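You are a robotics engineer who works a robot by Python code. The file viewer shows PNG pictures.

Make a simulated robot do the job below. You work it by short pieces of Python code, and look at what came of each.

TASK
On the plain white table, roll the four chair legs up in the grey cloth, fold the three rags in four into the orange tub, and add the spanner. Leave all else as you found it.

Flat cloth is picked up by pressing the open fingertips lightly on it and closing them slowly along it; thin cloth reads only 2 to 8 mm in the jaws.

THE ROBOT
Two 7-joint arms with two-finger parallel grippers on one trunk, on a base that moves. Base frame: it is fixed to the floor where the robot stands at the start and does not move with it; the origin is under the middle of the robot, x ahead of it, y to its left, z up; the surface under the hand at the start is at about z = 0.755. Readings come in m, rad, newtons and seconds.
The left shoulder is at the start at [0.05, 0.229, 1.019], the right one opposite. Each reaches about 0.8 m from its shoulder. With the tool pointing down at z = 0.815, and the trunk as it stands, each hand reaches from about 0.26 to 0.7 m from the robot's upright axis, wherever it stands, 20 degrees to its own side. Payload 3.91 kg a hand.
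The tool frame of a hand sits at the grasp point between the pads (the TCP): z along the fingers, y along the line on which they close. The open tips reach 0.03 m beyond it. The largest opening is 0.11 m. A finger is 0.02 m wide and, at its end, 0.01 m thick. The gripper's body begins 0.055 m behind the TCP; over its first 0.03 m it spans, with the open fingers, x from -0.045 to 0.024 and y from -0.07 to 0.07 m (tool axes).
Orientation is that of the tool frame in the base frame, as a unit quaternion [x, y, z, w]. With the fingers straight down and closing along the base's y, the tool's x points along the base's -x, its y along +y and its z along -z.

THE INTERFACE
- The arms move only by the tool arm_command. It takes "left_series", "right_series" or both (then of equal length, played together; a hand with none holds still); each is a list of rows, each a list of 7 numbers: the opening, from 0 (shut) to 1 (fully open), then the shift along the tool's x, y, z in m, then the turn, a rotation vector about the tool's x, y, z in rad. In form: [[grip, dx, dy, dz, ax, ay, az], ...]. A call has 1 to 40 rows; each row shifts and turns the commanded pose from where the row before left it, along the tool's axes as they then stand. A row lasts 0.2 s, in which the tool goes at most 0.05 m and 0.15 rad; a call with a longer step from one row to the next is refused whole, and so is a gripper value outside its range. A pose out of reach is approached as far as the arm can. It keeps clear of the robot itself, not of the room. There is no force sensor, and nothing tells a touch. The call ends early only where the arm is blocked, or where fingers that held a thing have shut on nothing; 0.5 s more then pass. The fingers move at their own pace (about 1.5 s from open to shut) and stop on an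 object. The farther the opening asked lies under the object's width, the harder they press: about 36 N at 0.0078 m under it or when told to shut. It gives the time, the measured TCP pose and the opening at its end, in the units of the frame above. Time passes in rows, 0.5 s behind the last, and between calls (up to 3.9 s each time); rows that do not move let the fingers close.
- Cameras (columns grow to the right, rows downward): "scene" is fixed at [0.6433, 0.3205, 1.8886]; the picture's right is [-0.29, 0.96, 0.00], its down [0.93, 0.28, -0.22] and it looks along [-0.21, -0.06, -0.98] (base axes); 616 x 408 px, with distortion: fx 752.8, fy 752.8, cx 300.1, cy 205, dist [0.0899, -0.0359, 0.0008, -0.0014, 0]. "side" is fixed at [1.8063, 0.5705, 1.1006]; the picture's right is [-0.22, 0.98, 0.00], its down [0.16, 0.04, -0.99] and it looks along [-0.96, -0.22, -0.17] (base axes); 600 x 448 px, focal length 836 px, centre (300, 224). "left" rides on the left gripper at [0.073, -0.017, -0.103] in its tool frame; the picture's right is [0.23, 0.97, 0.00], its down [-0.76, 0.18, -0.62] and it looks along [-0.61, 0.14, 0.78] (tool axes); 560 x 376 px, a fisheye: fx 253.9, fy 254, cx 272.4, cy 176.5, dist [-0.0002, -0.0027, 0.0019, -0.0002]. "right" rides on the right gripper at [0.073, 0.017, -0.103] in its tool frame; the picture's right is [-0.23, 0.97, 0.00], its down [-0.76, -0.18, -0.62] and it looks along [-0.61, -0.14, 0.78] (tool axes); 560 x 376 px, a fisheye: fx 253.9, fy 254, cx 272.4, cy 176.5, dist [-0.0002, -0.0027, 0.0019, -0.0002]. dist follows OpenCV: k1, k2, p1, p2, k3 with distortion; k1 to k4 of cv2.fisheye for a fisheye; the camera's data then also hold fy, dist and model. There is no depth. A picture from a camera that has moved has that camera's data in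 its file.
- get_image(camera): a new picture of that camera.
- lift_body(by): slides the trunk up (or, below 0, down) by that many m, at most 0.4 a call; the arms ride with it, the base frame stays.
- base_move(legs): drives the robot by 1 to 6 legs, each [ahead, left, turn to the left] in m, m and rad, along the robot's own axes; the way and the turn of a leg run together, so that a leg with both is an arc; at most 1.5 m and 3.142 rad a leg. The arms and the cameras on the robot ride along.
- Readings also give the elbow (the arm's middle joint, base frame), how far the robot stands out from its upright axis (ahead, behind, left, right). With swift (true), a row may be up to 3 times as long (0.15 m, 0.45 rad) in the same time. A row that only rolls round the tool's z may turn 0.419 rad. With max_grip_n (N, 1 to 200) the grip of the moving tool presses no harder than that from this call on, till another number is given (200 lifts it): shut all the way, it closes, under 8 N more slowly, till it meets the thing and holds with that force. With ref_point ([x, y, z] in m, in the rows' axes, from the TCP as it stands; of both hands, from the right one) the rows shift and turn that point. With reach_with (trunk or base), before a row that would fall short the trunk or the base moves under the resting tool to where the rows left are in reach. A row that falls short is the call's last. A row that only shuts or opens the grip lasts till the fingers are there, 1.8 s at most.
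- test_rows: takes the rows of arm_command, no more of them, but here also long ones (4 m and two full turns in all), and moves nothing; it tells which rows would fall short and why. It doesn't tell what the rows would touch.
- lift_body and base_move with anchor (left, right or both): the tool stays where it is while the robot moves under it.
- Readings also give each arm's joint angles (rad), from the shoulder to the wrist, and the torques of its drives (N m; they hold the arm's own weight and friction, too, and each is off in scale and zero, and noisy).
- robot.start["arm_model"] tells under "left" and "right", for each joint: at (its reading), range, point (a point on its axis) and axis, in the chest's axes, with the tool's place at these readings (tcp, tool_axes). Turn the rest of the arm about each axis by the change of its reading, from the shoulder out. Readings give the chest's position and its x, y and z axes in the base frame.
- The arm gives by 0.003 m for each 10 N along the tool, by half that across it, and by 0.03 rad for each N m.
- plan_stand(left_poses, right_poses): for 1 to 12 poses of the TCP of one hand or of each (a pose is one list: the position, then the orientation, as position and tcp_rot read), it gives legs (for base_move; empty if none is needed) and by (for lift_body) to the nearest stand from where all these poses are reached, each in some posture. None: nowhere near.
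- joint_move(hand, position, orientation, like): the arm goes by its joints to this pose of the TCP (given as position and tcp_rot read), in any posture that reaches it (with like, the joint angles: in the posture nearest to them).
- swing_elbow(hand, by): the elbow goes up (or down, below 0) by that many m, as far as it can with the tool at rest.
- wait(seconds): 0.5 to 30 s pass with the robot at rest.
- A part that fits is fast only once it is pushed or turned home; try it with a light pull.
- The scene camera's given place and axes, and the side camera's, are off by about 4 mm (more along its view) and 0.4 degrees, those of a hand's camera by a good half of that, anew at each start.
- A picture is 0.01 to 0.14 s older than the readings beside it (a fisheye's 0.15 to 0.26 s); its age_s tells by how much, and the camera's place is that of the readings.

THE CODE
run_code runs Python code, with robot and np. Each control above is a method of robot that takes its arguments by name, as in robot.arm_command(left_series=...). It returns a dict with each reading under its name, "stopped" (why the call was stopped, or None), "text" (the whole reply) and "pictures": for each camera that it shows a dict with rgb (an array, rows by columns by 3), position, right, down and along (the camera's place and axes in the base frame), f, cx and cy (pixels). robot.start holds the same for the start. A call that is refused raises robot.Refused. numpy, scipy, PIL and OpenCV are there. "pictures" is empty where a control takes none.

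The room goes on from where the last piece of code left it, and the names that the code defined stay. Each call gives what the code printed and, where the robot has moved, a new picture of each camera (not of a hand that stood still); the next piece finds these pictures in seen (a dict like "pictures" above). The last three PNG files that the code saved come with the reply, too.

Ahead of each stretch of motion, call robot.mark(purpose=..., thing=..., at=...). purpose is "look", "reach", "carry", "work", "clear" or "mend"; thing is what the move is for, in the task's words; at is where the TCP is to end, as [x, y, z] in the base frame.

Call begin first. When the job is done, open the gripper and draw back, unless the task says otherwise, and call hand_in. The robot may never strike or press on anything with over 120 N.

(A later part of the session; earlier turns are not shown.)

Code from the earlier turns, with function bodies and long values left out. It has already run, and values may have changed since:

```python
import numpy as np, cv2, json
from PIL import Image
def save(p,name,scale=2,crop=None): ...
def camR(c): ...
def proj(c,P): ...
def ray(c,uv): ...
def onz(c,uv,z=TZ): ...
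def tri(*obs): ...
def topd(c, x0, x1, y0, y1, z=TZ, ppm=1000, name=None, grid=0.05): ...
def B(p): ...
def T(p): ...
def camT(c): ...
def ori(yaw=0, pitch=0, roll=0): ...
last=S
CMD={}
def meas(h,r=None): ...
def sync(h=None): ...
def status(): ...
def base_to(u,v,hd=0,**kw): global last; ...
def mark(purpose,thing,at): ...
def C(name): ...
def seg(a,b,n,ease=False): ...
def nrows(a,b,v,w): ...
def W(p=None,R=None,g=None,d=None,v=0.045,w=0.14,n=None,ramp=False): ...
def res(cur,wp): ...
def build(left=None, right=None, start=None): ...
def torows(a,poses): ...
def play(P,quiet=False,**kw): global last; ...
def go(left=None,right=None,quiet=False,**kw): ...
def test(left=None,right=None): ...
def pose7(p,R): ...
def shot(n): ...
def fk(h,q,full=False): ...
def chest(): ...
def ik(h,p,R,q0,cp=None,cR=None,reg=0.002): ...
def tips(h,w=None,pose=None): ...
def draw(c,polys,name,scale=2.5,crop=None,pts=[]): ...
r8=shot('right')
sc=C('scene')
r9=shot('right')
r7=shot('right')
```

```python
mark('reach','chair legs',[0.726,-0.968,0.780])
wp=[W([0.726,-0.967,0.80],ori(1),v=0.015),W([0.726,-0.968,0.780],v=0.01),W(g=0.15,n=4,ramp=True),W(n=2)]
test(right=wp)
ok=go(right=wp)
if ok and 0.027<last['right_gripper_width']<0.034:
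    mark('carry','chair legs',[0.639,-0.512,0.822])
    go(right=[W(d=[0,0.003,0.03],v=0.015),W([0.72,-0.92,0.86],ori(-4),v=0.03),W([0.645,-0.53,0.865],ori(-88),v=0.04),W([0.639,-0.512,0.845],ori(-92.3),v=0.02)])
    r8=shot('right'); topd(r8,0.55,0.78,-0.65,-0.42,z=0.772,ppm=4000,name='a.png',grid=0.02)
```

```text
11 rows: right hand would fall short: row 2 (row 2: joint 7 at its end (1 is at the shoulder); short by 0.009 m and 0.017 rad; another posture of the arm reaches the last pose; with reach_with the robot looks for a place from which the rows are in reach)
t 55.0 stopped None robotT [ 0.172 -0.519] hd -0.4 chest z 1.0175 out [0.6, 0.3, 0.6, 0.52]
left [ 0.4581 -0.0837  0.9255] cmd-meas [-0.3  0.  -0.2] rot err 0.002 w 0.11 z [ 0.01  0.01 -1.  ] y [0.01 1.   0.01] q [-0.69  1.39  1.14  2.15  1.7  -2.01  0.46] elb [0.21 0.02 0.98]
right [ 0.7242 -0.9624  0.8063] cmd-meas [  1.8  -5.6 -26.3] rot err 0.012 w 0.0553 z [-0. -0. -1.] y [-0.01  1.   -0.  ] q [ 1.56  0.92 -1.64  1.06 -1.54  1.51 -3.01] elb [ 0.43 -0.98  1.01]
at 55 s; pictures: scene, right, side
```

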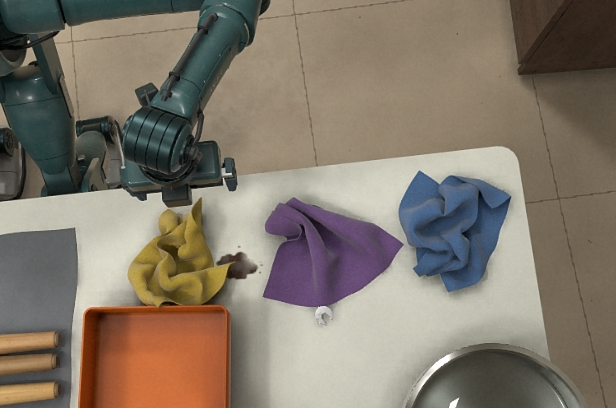

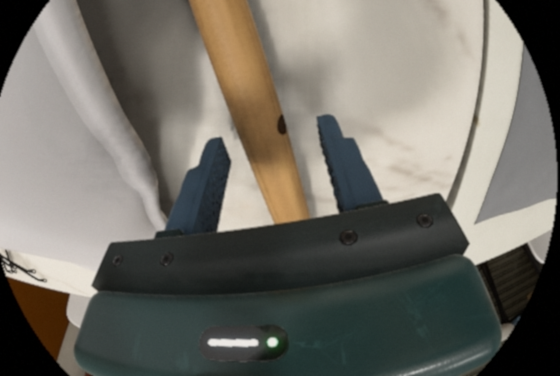

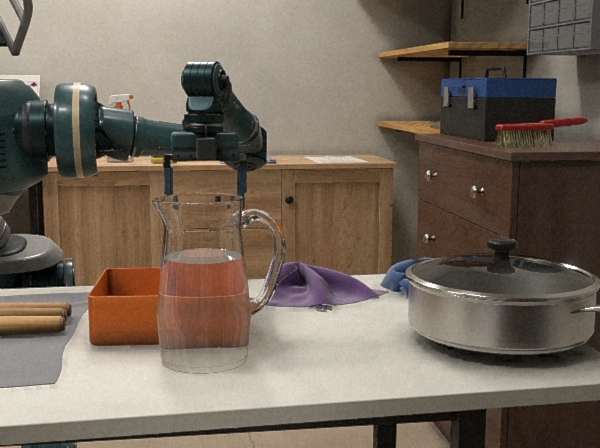

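```python
print(last['text'][:400]); print(last.keys())
sync('right'); CMD['right'][2]=0.5
def test(left=None,right=None,P=None,show=True):
    P=P or build(left,right,None); args={}
    for h in P:
        n=len(P[h]); ii=sorted(set(np.linspace(0,n-1,min(n,40)).round().astype(int)))
        args[h+'_series']=torows(CMD[h],[P[h][j] for j in ii])
    t=robot.test_rows(**args)['text']; ok='every row is in reach' in t and 'short' not in t
    if show or not ok: print(len(P[h]),'rows:',t)
    return ok
def play(P,quiet=False,check=True,**kw):
    global last
    if check and not test(P=P,show=False): raise RuntimeError('not in reach; nothing moved')
    n=len(next(iter(P.values()))); i=0
    while i<n:
        k=min(40,n-i)
        args={h+'_series':torows(CMD[h],P[h][i:i+k]) for h in P}
        last=robot.arm_command(**args,**kw)
        for h in P: CMD[h]=list(P[h][i+k-1])
        i+=k
        far=max(np.linalg.norm(CMD[h][0]-meas(h)[0]) for h in P)
        if last['stopped'] or far>0.015 or 'short' in last['text']:
            print('STOPPED',far,last['text']); sync(); raise RuntimeError('stopped')
    if not quiet: status()
    return True
wp=[W([0.725,-0.967,0.797],ori(-1.5),v=0.015),W([0.725,-0.967,0.780],v=0.01),W(g=0.15,n=4,ramp=True),W(n=2)]
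ok=go(right=wp)
if ok and 0.027<last['right_gripper_width']<0.034:
    mark('carry','chair legs',[0.639,-0.512,0.822])
    go(right=[W(d=[0,0.004,0.03],R=ori(-2),v=0.015),W([0.72,-0.92,0.86],ori(-6),v=0.03),W([0.645,-0.53,0.865],ori(-88),v=0.04),W([0.639,-0.512,0.845],ori(-92.3),v=0.02)])
    r8=shot('right'); topd(r8,0.55,0.78,-0.65,-0.42,z=0.772,ppm=4000,name='a.png',grid=0.02)
```

```text
time_s: 55.0
left_position: [0.4541, 0.1034, 0.9255]
left_tcp_rot: [-0.198, 0.98, 0.003, 0.002]
left_gripper_width: 0.11
left_joint angles: [-0.693, 1.393, 1.145, 2.149, 1.695, -2.014, 0.457]
left_joint torques: [3.6, 9.1, 5.04, -0.99, -0.05, -0.03, -0.05]
left_elbow: [0.183, 0.0991, 0.9839]
right_position: [1.0445, -0.5997, 0.8063]
right_tcp_rot: [-0.204, 0.979, -0.002, -0.002]
right_gripper_widt
dict_keys(['stopped', 'text', 'time_s', 'left_position', 'left_tcp_rot', 'left_gripper_width', 'left_joint angles', 'left_joint torques', 'left_elbow', 'right_position', 'right_tcp_rot', 'right_gripper_width', 'right_joint angles', 'right_joint torques', 'right_elbow', 'right hand out of reach, approached as far as the arm can', "right joints allow a turn about the tool's z of", 'trunk travel left (down, up)', 'robot x, y, heading', 'stands out', 'chest position', 'chest axes', 'pictures'])
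t 57.9 stopped None robotT [ 0.172 -0.519] hd -0.4 chest z 1.0175 out [0.6, 0.3, 0.6, 0.52]
left [ 0.4582 -0.0837  0.9254] cmd-meas [-0.4  0.1 -0.1] rot err 0.002 w 0.11 z [ 0.01  0.01 -1.  ] y [0.01 1.   0.01] q [-0.69  1.39  1.14  2.15  1.7  -2.01  0.46] elb [0.21 0.02 0.98]
right [ 0.7254 -0.9668  0.7799] cmd-meas [-0.4 -0.2  0.1] rot err 0.007 w 0.0302 z [ 0.01  0.01 -1.  ] y [0.03 1.   0.01] q [ 1.51  0.92 -1.64  1.04 -1.54  1.45 -3.  ] elb [ 0.43 -0.98  1.  ]
STOPPED 0.28201955592792044 time_s: 60.4
left_position: [0.4543, 0.1034, 0.9255]
left_tcp_rot: [-0.199, 0.98, 0.004, 0.002]
left_gripper_width: 0.11
left_joint angles: [-0.691, 1.396, 1.147, 2.147, 1.696, -2.018, 0.457]
left_joint torques: [3.66, 8.53, 4.98, -0.89, -0.05, -0.02, -0.06]
left_elbow: [0.1841, 0.099, 0.9832]
right_position: [0.9493, -0.4505, 0.8628]
right_tcp_rot: [0.094, 0.996, 0.004, 0.002]
right_gripper_width: 0.0164
right_joint angles: [1.688, 0.817, -1.63, 1.497, -1.494, 1.593, -1.873]
right_joint torques: [14.06, 0.15, 7.3, 0.52, 0.16, -0.02, 0.08]
right_elbow: [0.7901, -0.7071, 1.0418]
right joints allow a turn about the tool's z of: [4.887, -1.047]
trunk travel left (down, up): [-0.236, 0.267]
robot x, y, heading: [0.3621, -0.4099, 0.397]
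stands out: [0.57, 0.3, 0.6, 0.5]
chest position: [0.3636, -0.4088, 1.0165]
chest axes: [[0.9203, 0.3913, 0.0], [-0.3913, 0.9203, 0.0001], [0.0001, -0.0001, 1.0]]
stopped in row 10 (right hand): the held thing left the tool; the commanded pose is now the measured one
Traceback (most recent call last):
  File "code21", line 31, in <module>
    go(right=[W(d=[0,0.004,0.03],R=ori(-2),v=0.015),W([0.72,-0.92,0.86],ori(-6),v=0.03),W([0.645,-0.53,0.865],ori(-88),v=0.04),W([0.639,-0.512,0.845],ori(-92.3),v=0.02)])
    ~~^^^^^^^^^^^^^^^^^^^^^^^^^^^^^^^^^^^^^^^^^^^^^^^^^^^^^^^^^^^^^^^^^^^^^^^^^^^^^^^^^^^^^^^^^^^^^^^^^^^^^^^^^^^^^^^^^^^^^^^^^^^^^^^^^^^^^^^^^^^^^^^^^^^^^^^^^^^^^^^^^^^^
  File "code6", line 58, in go
    def go(left=None,right=None,quiet=False,**kw): return play(build(left,right),quiet,**kw)
                                                          ~~~~^^^^^^^^^^^^^^^^^^^^^^^^^^^^^^
  File "code21", line 24, in play
    print('STOPPED',far,last['text']); sync(); raise RuntimeError('stopped')
                                               ^^^^^^^^^^^^^^^^^^^^^^^^^^^^^
RuntimeError: stopped
at 60 s; pictures: scene, right, side
```

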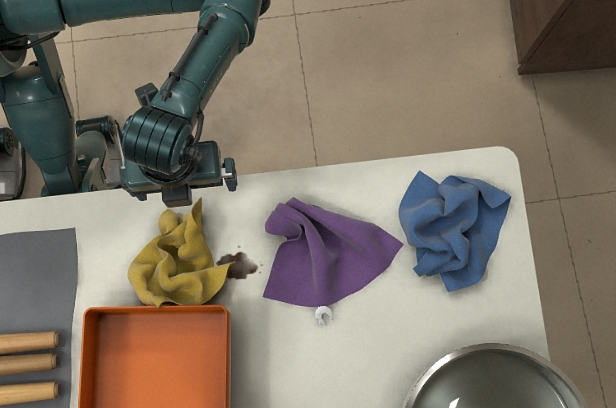

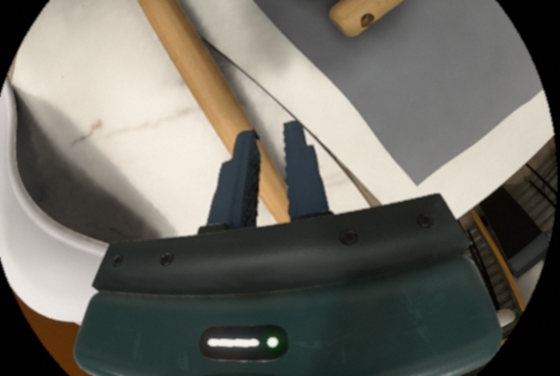

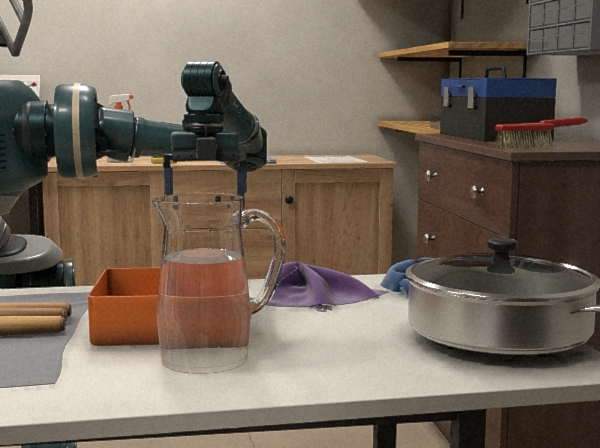

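```python
status()
r8=shot('right'); topd(r8,0.5,1.05,-1.15,-0.6,z=0.759,ppm=2000,name='a.png',grid=0.05)
save(r8,'b.png',2.5)
l8=shot('left'); save(l8,'c.png',6,(0,100,140,280))
```

```text
t 60.4 stopped stopped in row 10 (right hand): the held thing left the tool; the commanded pose is now the measured one robotT [ 0.172 -0.519] hd -0.4 chest z 1.0165 out [0.57, 0.3, 0.6, 0.5]
left [ 0.4583 -0.0837  0.9255] cmd-meas [0. 0. 0.] rot err 0.000 w 0.11 z [ 0.01  0.01 -1.  ] y [0.   1.   0.01] q [-0.69  1.4   1.15  2.15  1.7  -2.02  0.46] elb [0.21 0.02 0.98]
right [ 0.6954 -0.7878  0.8628] cmd-meas [0. 0. 0.] rot err 0.000 w 0.0164 z [ 0.01  0.01 -1.  ] y [0.56 0.83 0.01] q [ 1.69  0.82 -1.63  1.5  -1.49  1.59 -1.87] elb [ 0.45 -0.96  1.04]
at 62 s; pictures: a.png, b.png, c.png
```

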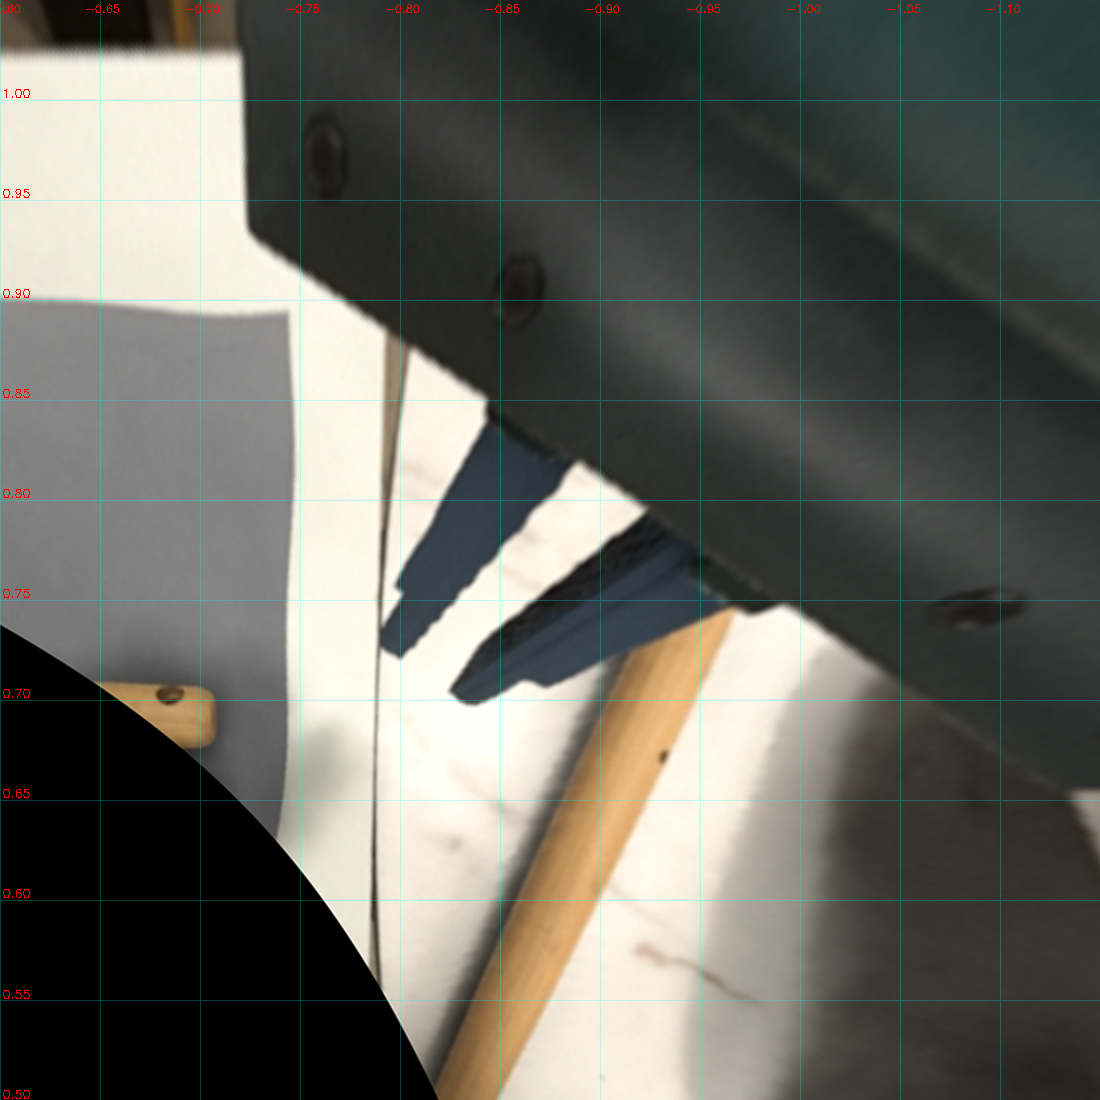

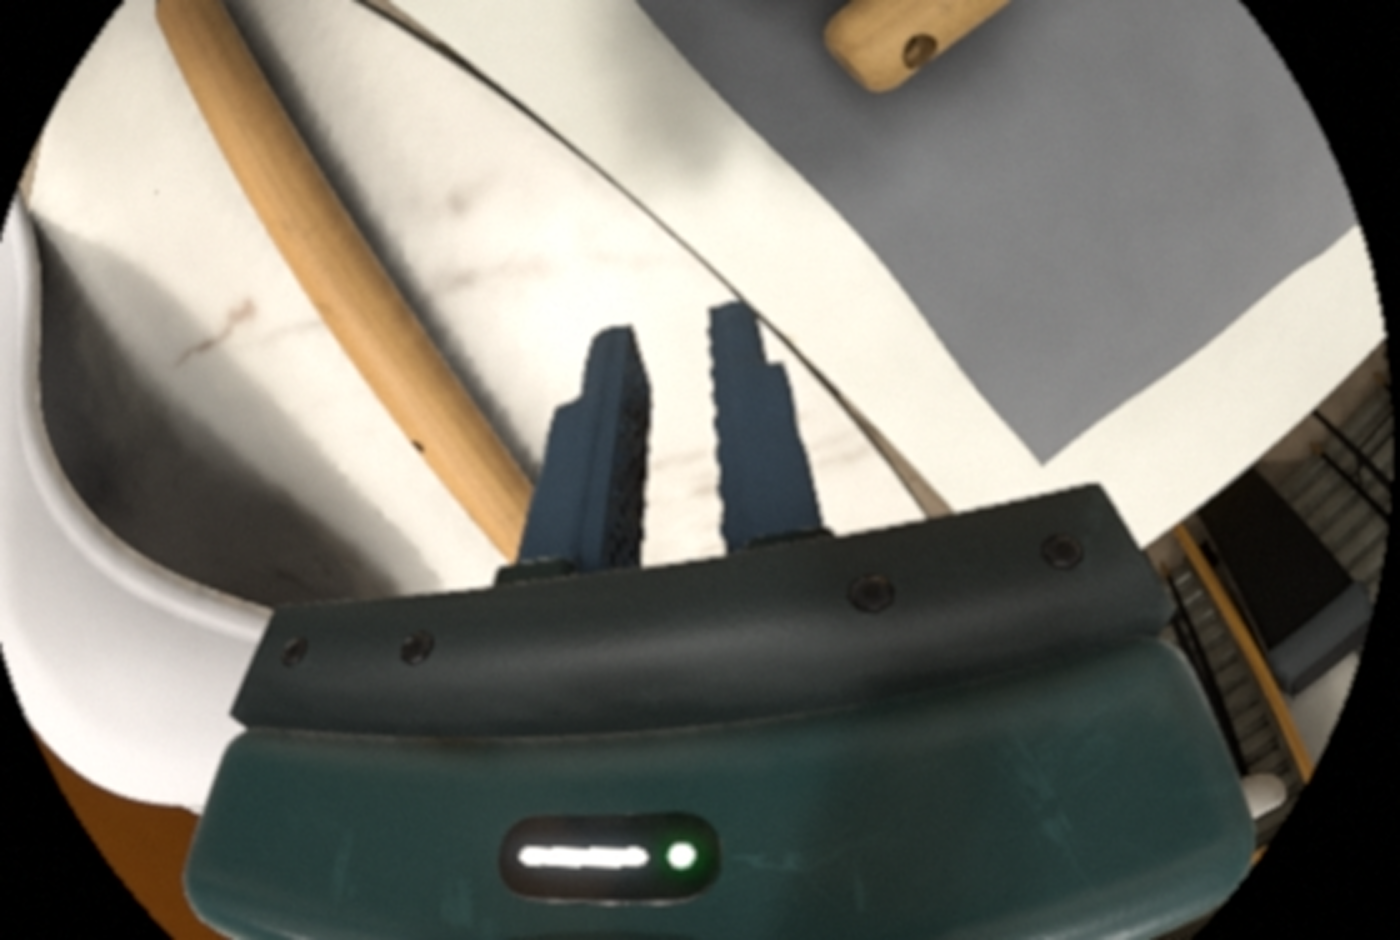

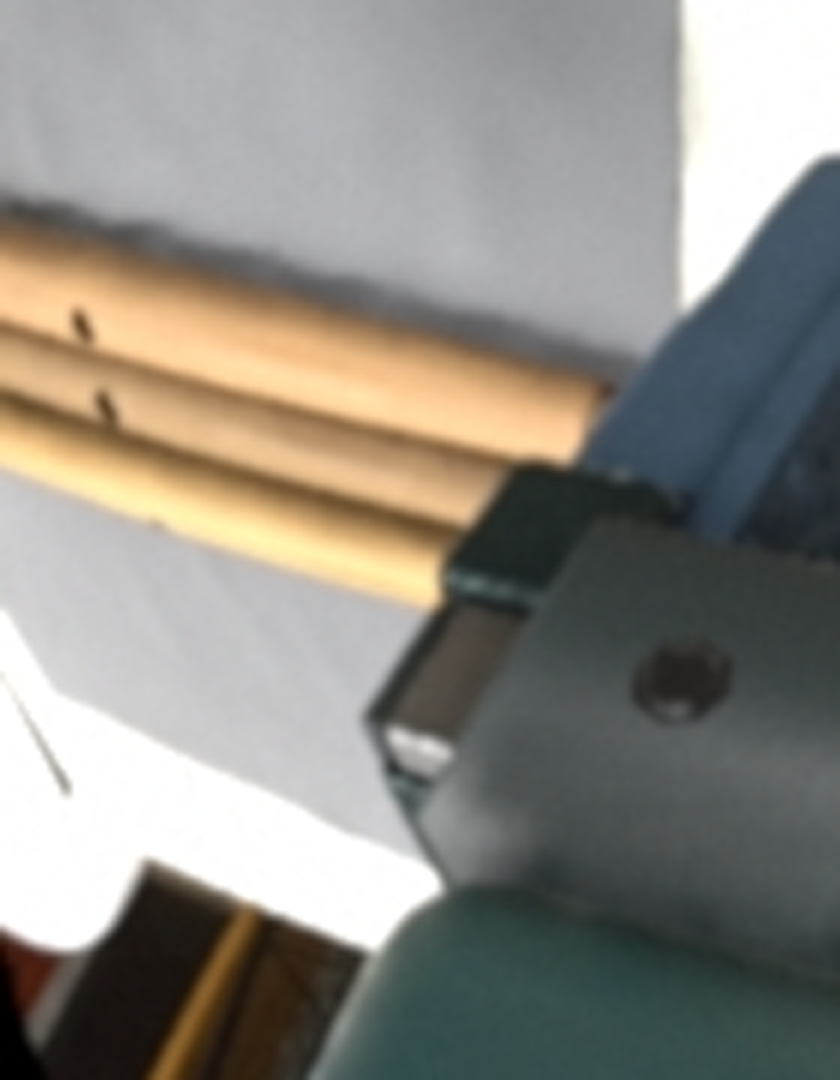

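```python
r9=shot('right')
print(np.abs(r9['rgb'].astype(int)-r8['rgb']).mean(), onz(r9,(167.5,178.5),0.765))
a=topd(r9,0.42,0.8,-1.05,-0.75,z=0.759,ppm=2500,grid=0.02); b=topd(r8,0.42,0.8,-1.05,-0.75,z=0.759,ppm=2500,grid=0.02)
Image.fromarray(np.hstack([b,a])).save('a.png')
```

```text
5.156629939209727 [ 0.67178439 -0.92581215  0.765     ]
at 62 s; pictures: a.png
```

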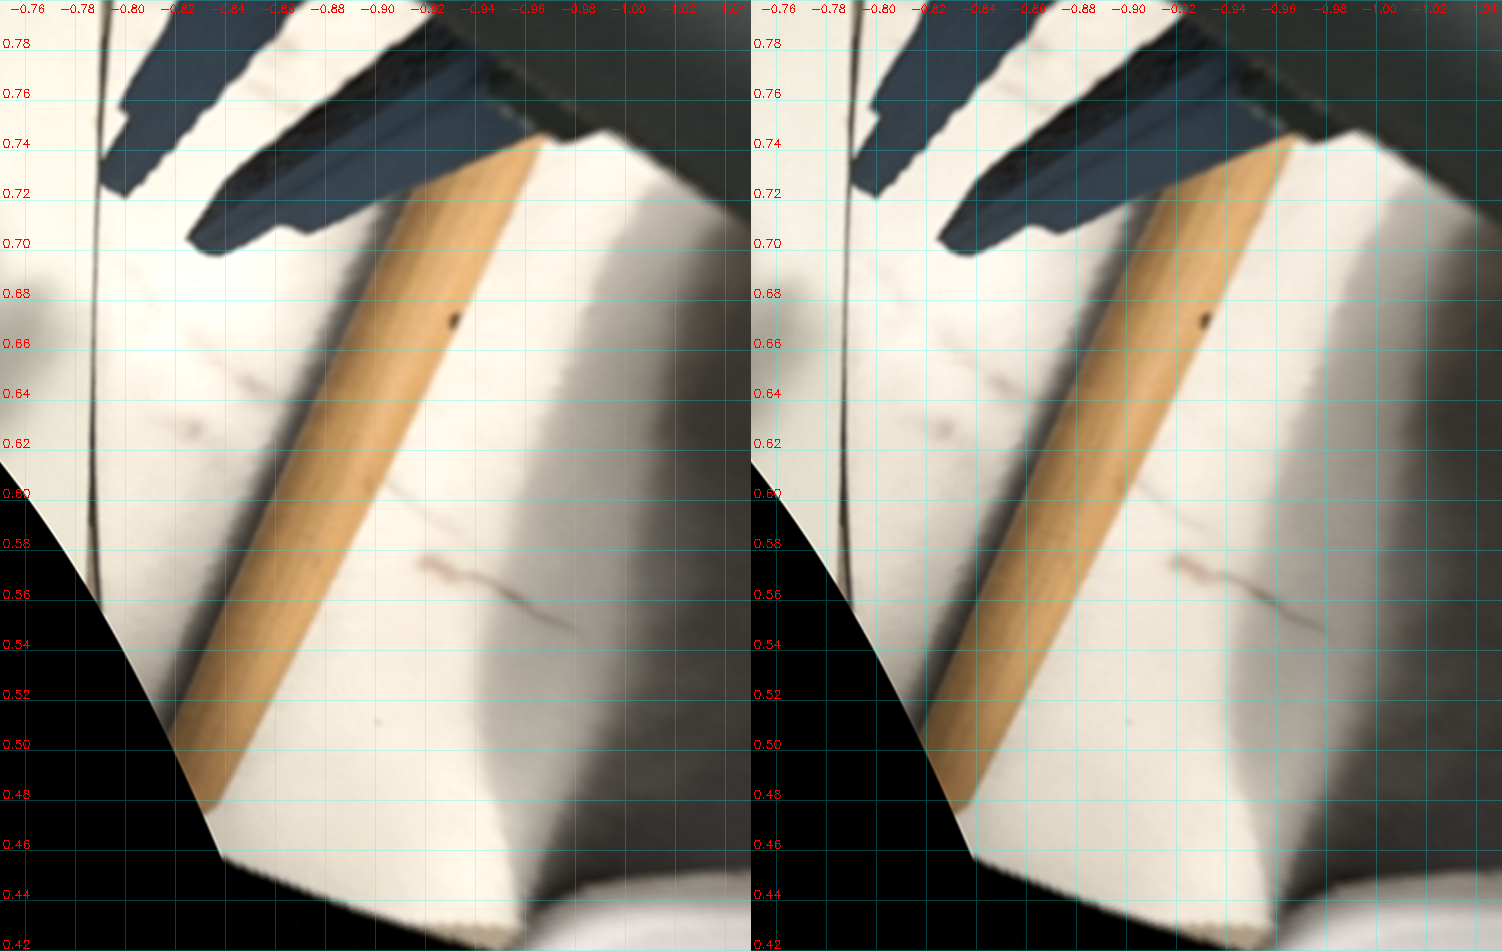

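```python
mark('mend','chair leg',[0.675,-0.913,0.778])
go(right=[W([0.677,-0.90,0.84],ori(-26),g=0.55,v=0.035),W([0.675,-0.913,0.812],ori(-25),v=0.02)])
r9=shot('right'); topd(r9,0.58,0.8,-1.02,-0.8,z=0.759,ppm=4000,name='a.png',grid=0.02)
tp=tips('right'); draw(r9,tp+[[np.r_[q[:2],0.759] for q in t] for t in tp],'b.png',4,(120,0,440,230))
```

```text
t 63.7 stopped None robotT [ 0.172 -0.519] hd -0.4 chest z 1.0165 out [0.55, 0.3, 0.6, 0.55]
left [ 0.4582 -0.0836  0.9254] cmd-meas [ 0.1 -0.2  0.1] rot err 0.003 w 0.11 z [ 0.01  0.01 -1.  ] y [0.01 1.   0.01] q [-0.69  1.4   1.15  2.15  1.7  -2.02  0.46] elb [0.21 0.02 0.98]
right [ 0.6748 -0.9139  0.8118] cmd-meas [0.2 0.9 0.2] rot err 0.002 w 0.0601 z [ 0.  0. -1.] y [0.42 0.91 0.  ] q [ 1.59  1.06 -1.64  1.46 -1.56  1.52 -2.31] elb [ 0.39 -1.01  1.02]
at 64 s; pictures: scene, right, side, a.png, b.png
```

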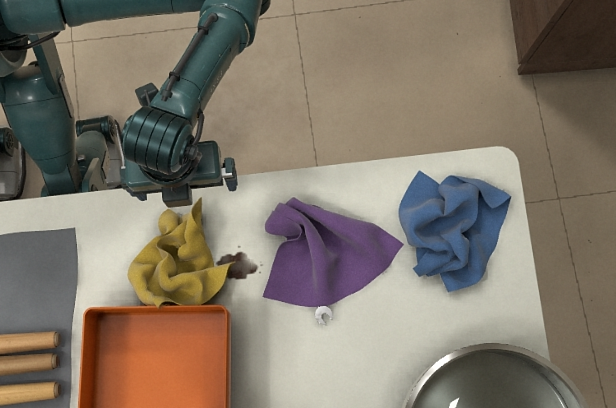

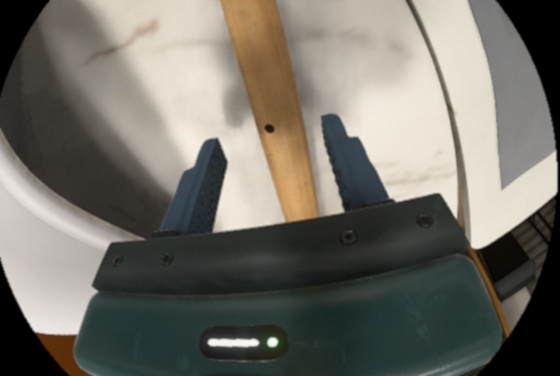

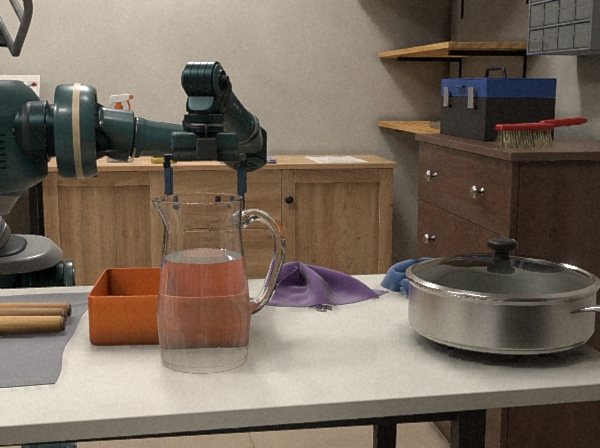

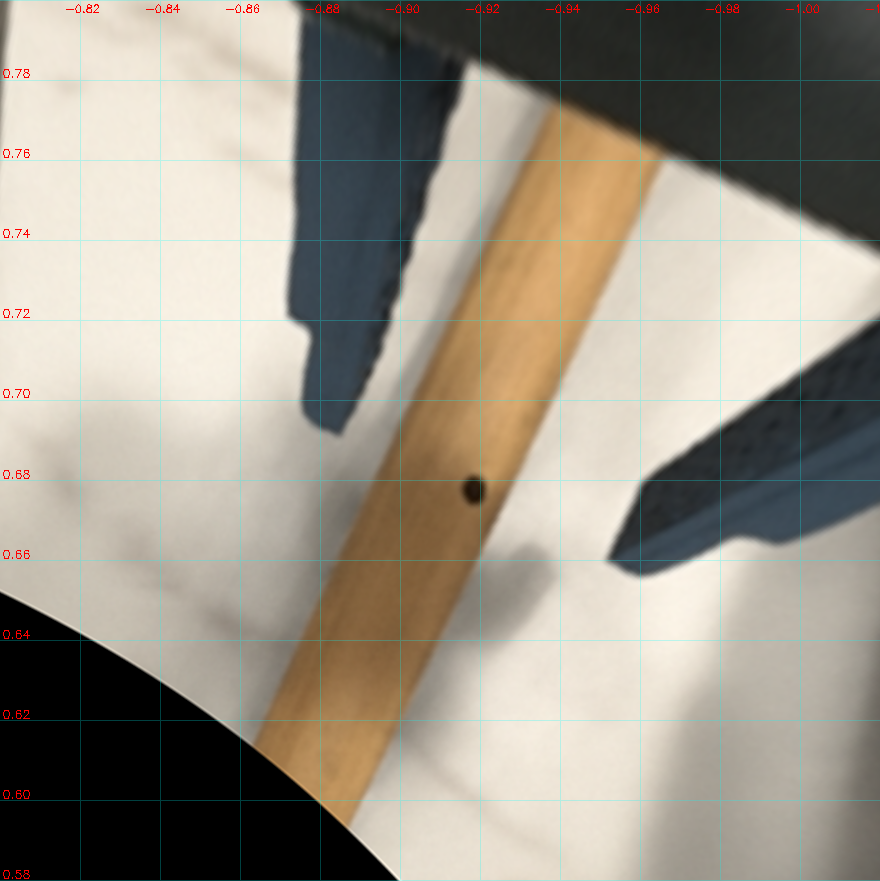

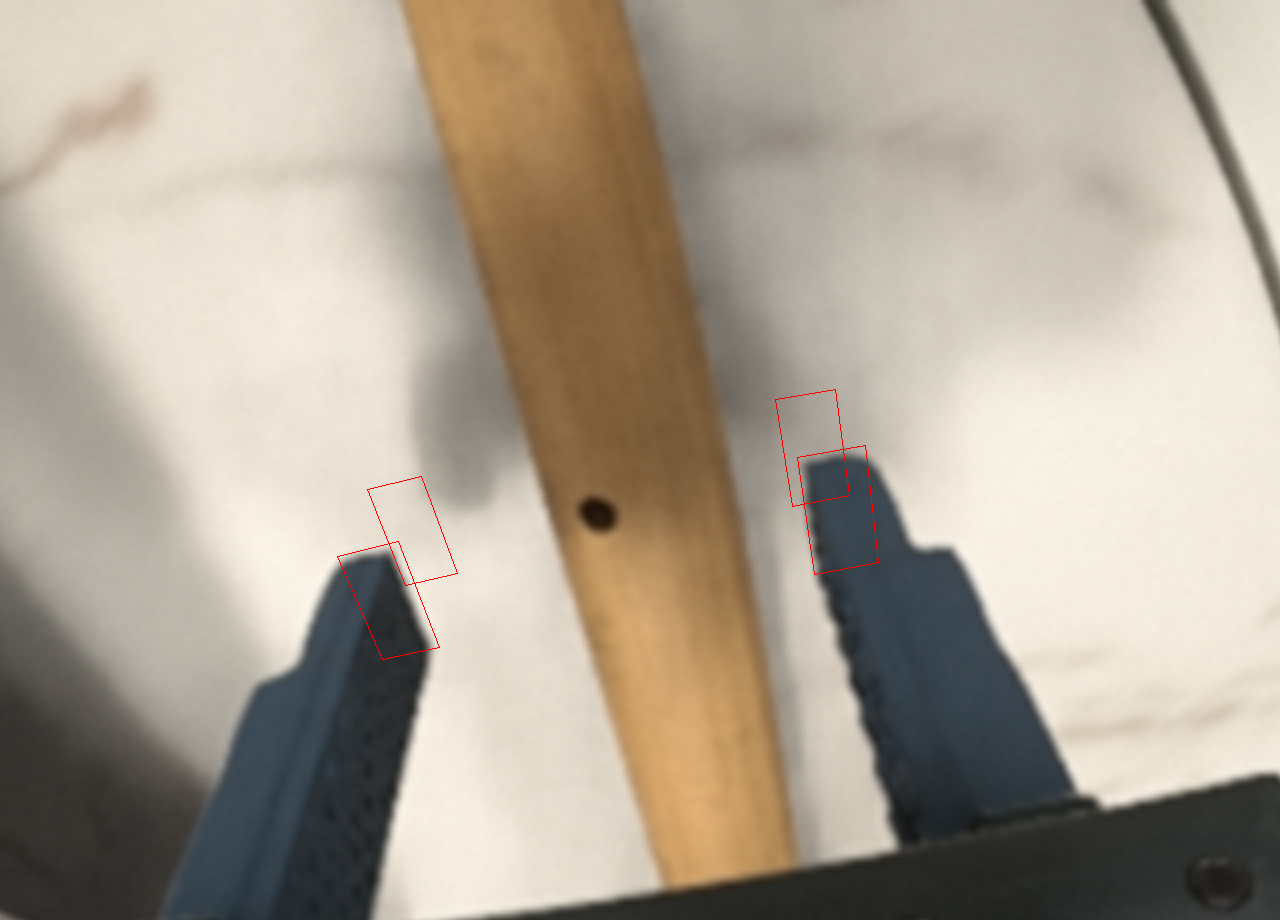

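```python
ok=go(right=[W([0.675,-0.909,0.7768],ori(-24.5),v=0.01),W(g=0.05,n=6,ramp=True),W(n=2)])
r9=shot('right'); save(r9,'b.png',2)
if 0.027<last['right_gripper_width']<0.034:
    mark('carry','chair legs',[0.639,-0.512,0.822])
    go(right=[W(d=[0,0,0.02],v=0.01),W([0.675,-0.90,0.83],v=0.018),W([0.672,-0.865,0.858],ori(-29),v=0.025,w=0.06),W([0.643,-0.55,0.86],ori(-86),v=0.03,w=0.1),W([0.639,-0.512,0.845],ori(-92.3),v=0.015)])
    r8=shot('right'); topd(r8,0.55,0.78,-0.65,-0.42,z=0.772,ppm=4000,name='a.png',grid=0.02)
```

```text
t 67.6 stopped None robotT [ 0.172 -0.519] hd -0.4 chest z 1.0165 out [0.55, 0.3, 0.6, 0.55]
left [ 0.4579 -0.0833  0.9254] cmd-meas [ 0.5 -0.4  0.1] rot err 0.003 w 0.11 z [ 0.01  0.01 -1.  ] y [0.01 1.   0.01] q [-0.69  1.4   1.15  2.15  1.7  -2.02  0.46] elb [0.21 0.02 0.98]
right [ 0.6754 -0.9084  0.7797] cmd-meas [-0.4 -0.6 -2.9] rot err 0.006 w 0.0302 z [ 0. -0. -1.] y [ 0.41  0.91 -0.  ] q [ 1.52  1.05 -1.65  1.46 -1.58  1.44 -2.31] elb [ 0.39 -1.01  1.01]
t 72.2 stopped None robotT [ 0.172 -0.519] hd -0.4 chest z 1.0158 out [0.52, 0.3, 0.6, 0.33]
left [ 0.4583 -0.0837  0.9255] cmd-meas [0. 0. 0.] rot err 0.002 w 0.11 z [ 0.01  0.01 -1.  ] y [0.01 1.   0.01] q [-0.69  1.4   1.15  2.15  1.7  -2.02  0.46] elb [0.21 0.02 0.98]
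right [ 0.6389 -0.5117  0.8445] cmd-meas [ 0.1 -0.3  0.5] rot err 0.005 w 0.0302 z [-0. -0. -1.] y [ 1.   -0.04 -0.  ] q [ 1.67  0.2  -1.64  1.47 -1.47  1.53 -0.27] elb [ 0.53 -0.79  1.04]
at 72 s; pictures: scene, right, side, b.png, a.png
```

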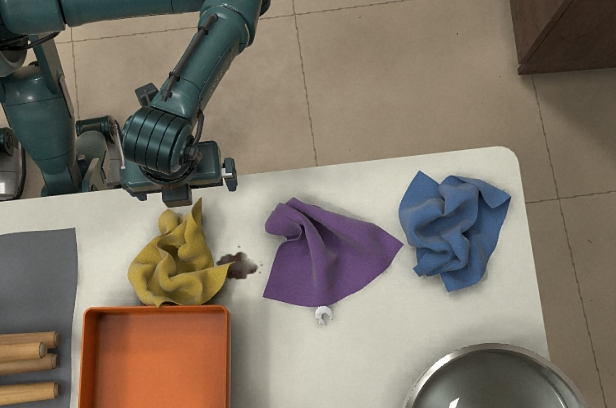

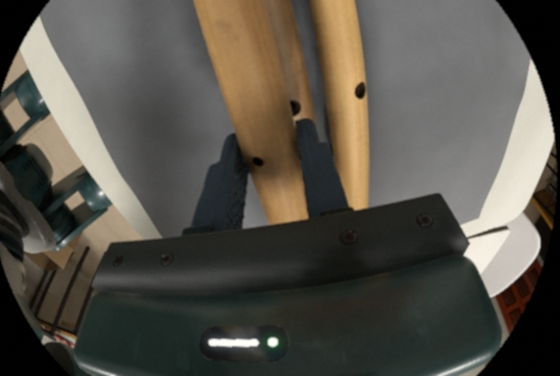

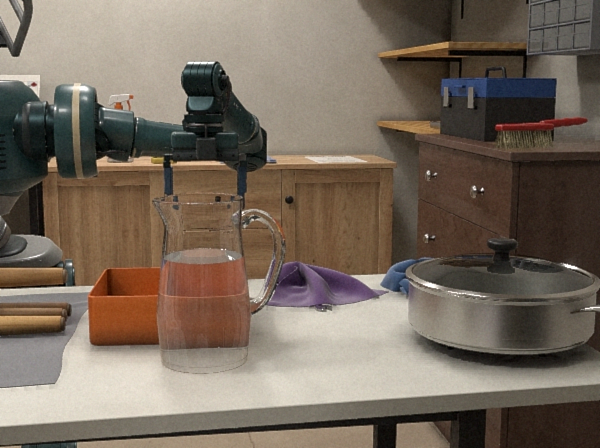

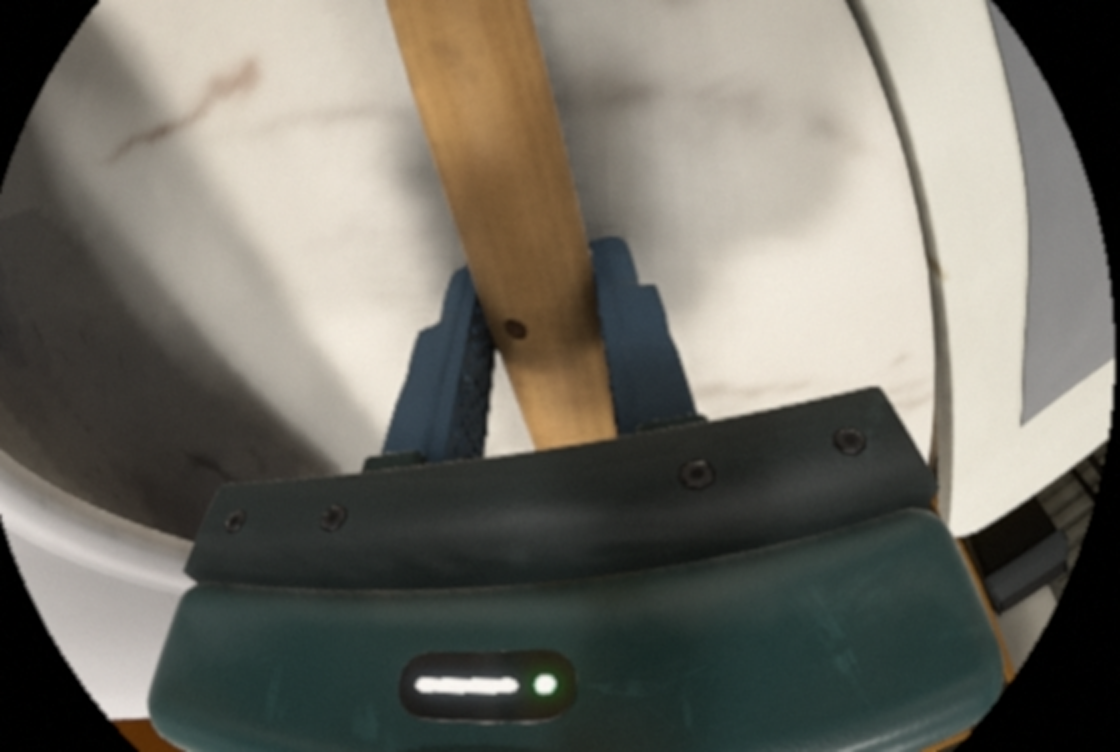

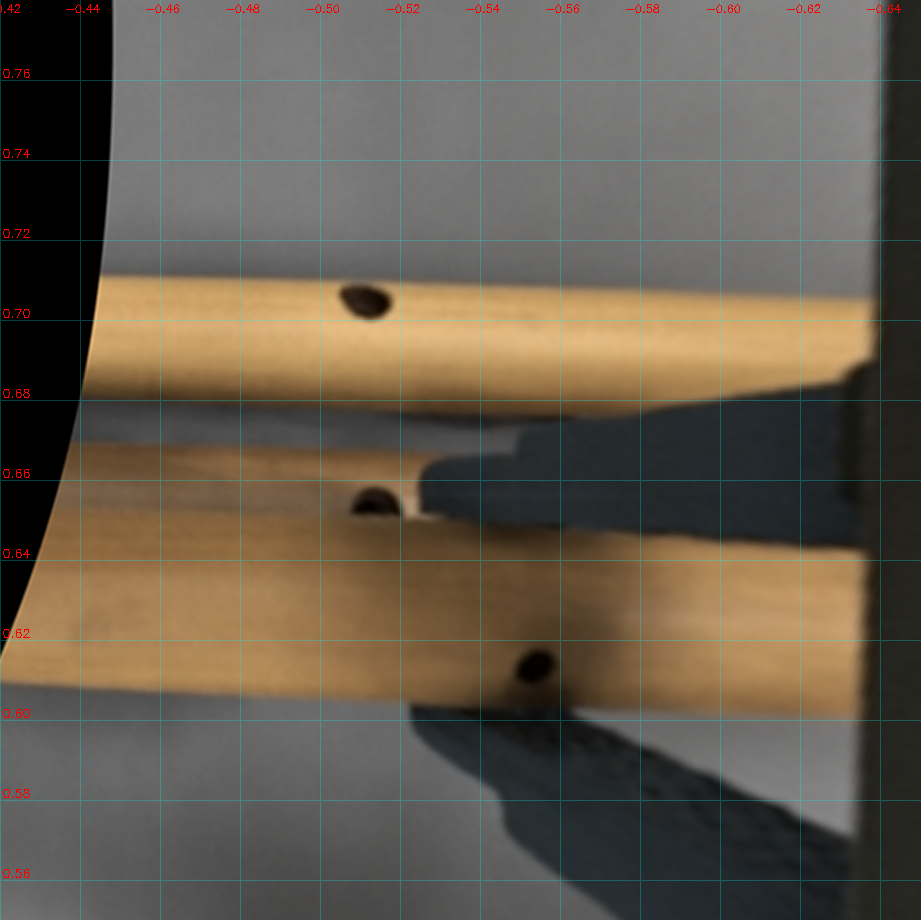

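```python
go(right=[W([0.6368,-0.512,0.8195],v=0.007),W(n=1)])
r9=shot('right'); save(r9,'b.png',2)
sd=shot('side'); save(sd,'a.png',8,(0,260,110,350))
```

```text
t 73.4 stopped None robotT [ 0.172 -0.519] hd -0.4 chest z 1.0158 out [0.52, 0.3, 0.6, 0.33]
left [ 0.4583 -0.0836  0.9254] cmd-meas [ 0.1 -0.1  0.1] rot err 0.003 w 0.11 z [ 0.01  0.01 -1.  ] y [0.01 1.   0.01] q [-0.69  1.4   1.15  2.15  1.7  -2.02  0.46] elb [0.21 0.02 0.98]
right [ 0.6364 -0.5114  0.8188] cmd-meas [ 0.4 -0.6  0.7] rot err 0.006 w 0.0302 z [ 0. -0. -1.] y [ 1.   -0.04  0.  ] q [ 1.63  0.2  -1.67  1.48 -1.5   1.49 -0.26] elb [ 0.53 -0.79  1.03]
at 73 s; pictures: scene, right, side, b.png, a.png
```

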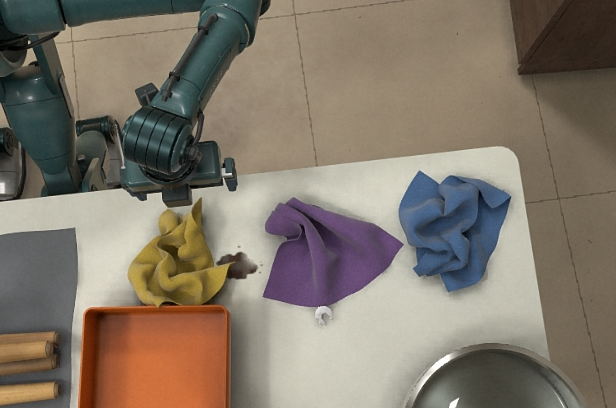

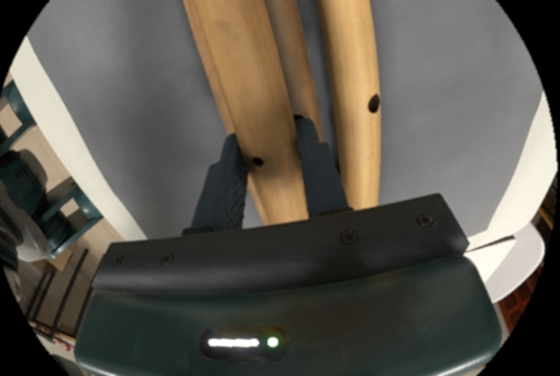

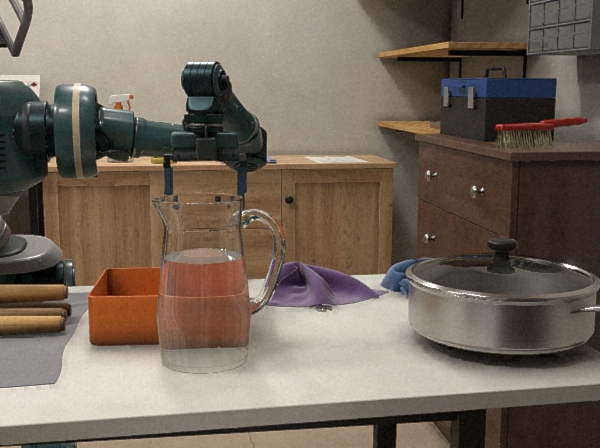

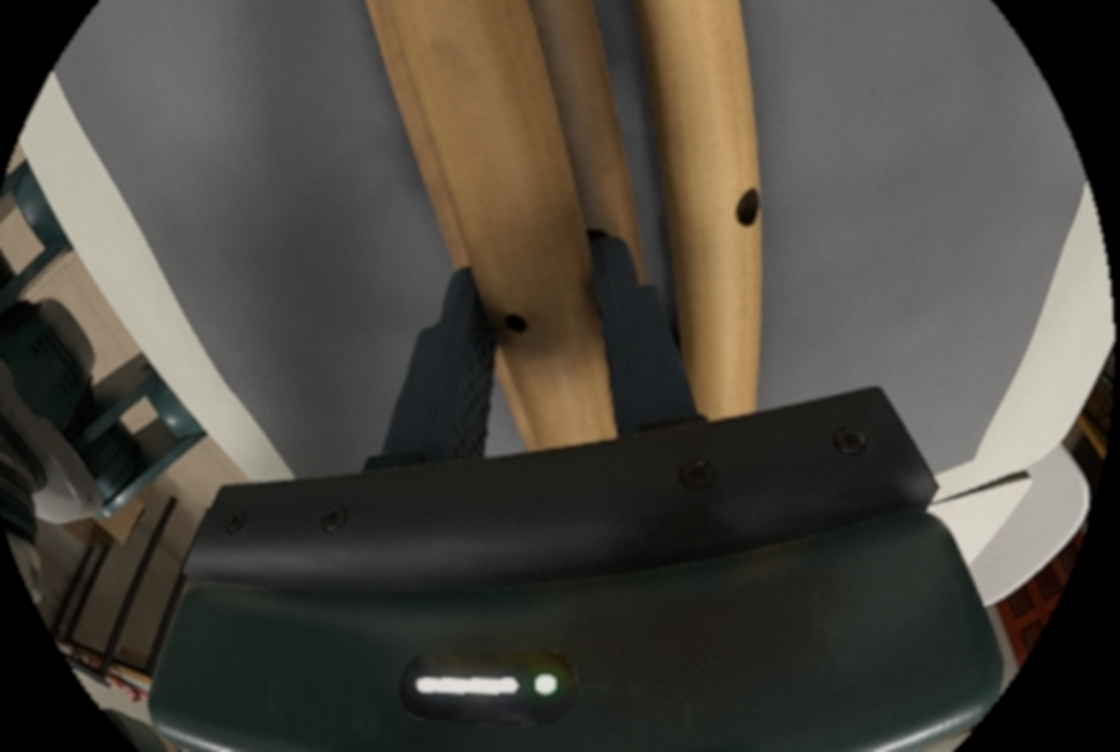

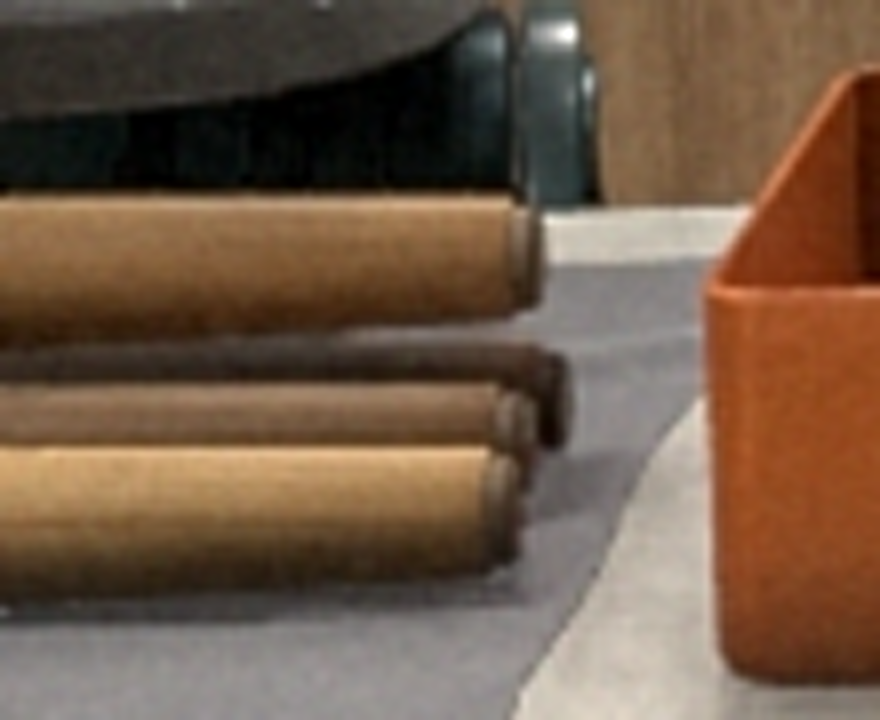

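```python
go(right=[W(d=[0,0,-0.004],n=2),W(n=1)])
dz=meas('right')[0][2]-CMD['right'][0][2]; print(dz)
if dz<0.0002: go(right=[W(d=[0,0,-0.002],n=1),W(n=1)])
mark('clear','chair legs',[0.6368,-0.512,0.85])
go(right=[W(g=0.27,n=3,ramp=True),W(g=0.33,n=3,ramp=True),W(n=1),W(d=[0,0,0.035],v=0.012)])
r9=shot('right'); save(r9,'b.png',2)
sd=shot('side'); save(sd,'a.png',8,(0,260,110,350))
```

```text
t 74.3 stopped None robotT [ 0.172 -0.519] hd -0.4 chest z 1.0159 out [0.52, 0.3, 0.6, 0.33]
left [ 0.4581 -0.0837  0.9255] cmd-meas [ 0.2 -0.1  0. ] rot err 0.003 w 0.11 z [ 0.01  0.01 -1.  ] y [0.01 1.   0.01] q [-0.69  1.4   1.15  2.15  1.7  -2.02  0.46] elb [0.21 0.02 0.98]
right [ 0.6369 -0.5117  0.816 ] cmd-meas [-0.1 -0.3 -0.5] rot err 0.006 w 0.0302 z [ 0. -0. -1.] y [ 1.   -0.04  0.  ] q [ 1.62  0.2  -1.67  1.48 -1.51  1.49 -0.26] elb [ 0.53 -0.79  1.03]
0.0004999999999999449
t 77.4 stopped None robotT [ 0.172 -0.519] hd -0.4 chest z 1.0158 out [0.52, 0.3, 0.6, 0.33]
left [ 0.4582 -0.0837  0.9254] cmd-meas [ 0.1 -0.   0.1] rot err 0.003 w 0.11 z [ 0.01  0.01 -1.  ] y [0.01 1.   0.01] q [-0.69  1.4   1.15  2.15  1.7  -2.02  0.46] elb [0.21 0.02 0.98]
right [ 0.6367 -0.5117  0.8502] cmd-meas [ 0.1 -0.3  0.3] rot err 0.005 w 0.0374 z [ 0. -0. -1.] y [ 1.   -0.04  0.  ] q [ 1.68  0.2  -1.63  1.48 -1.47  1.54 -0.26] elb [ 0.53 -0.79  1.05]
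at 77 s; pictures: scene, right, side, b.png, a.png
```

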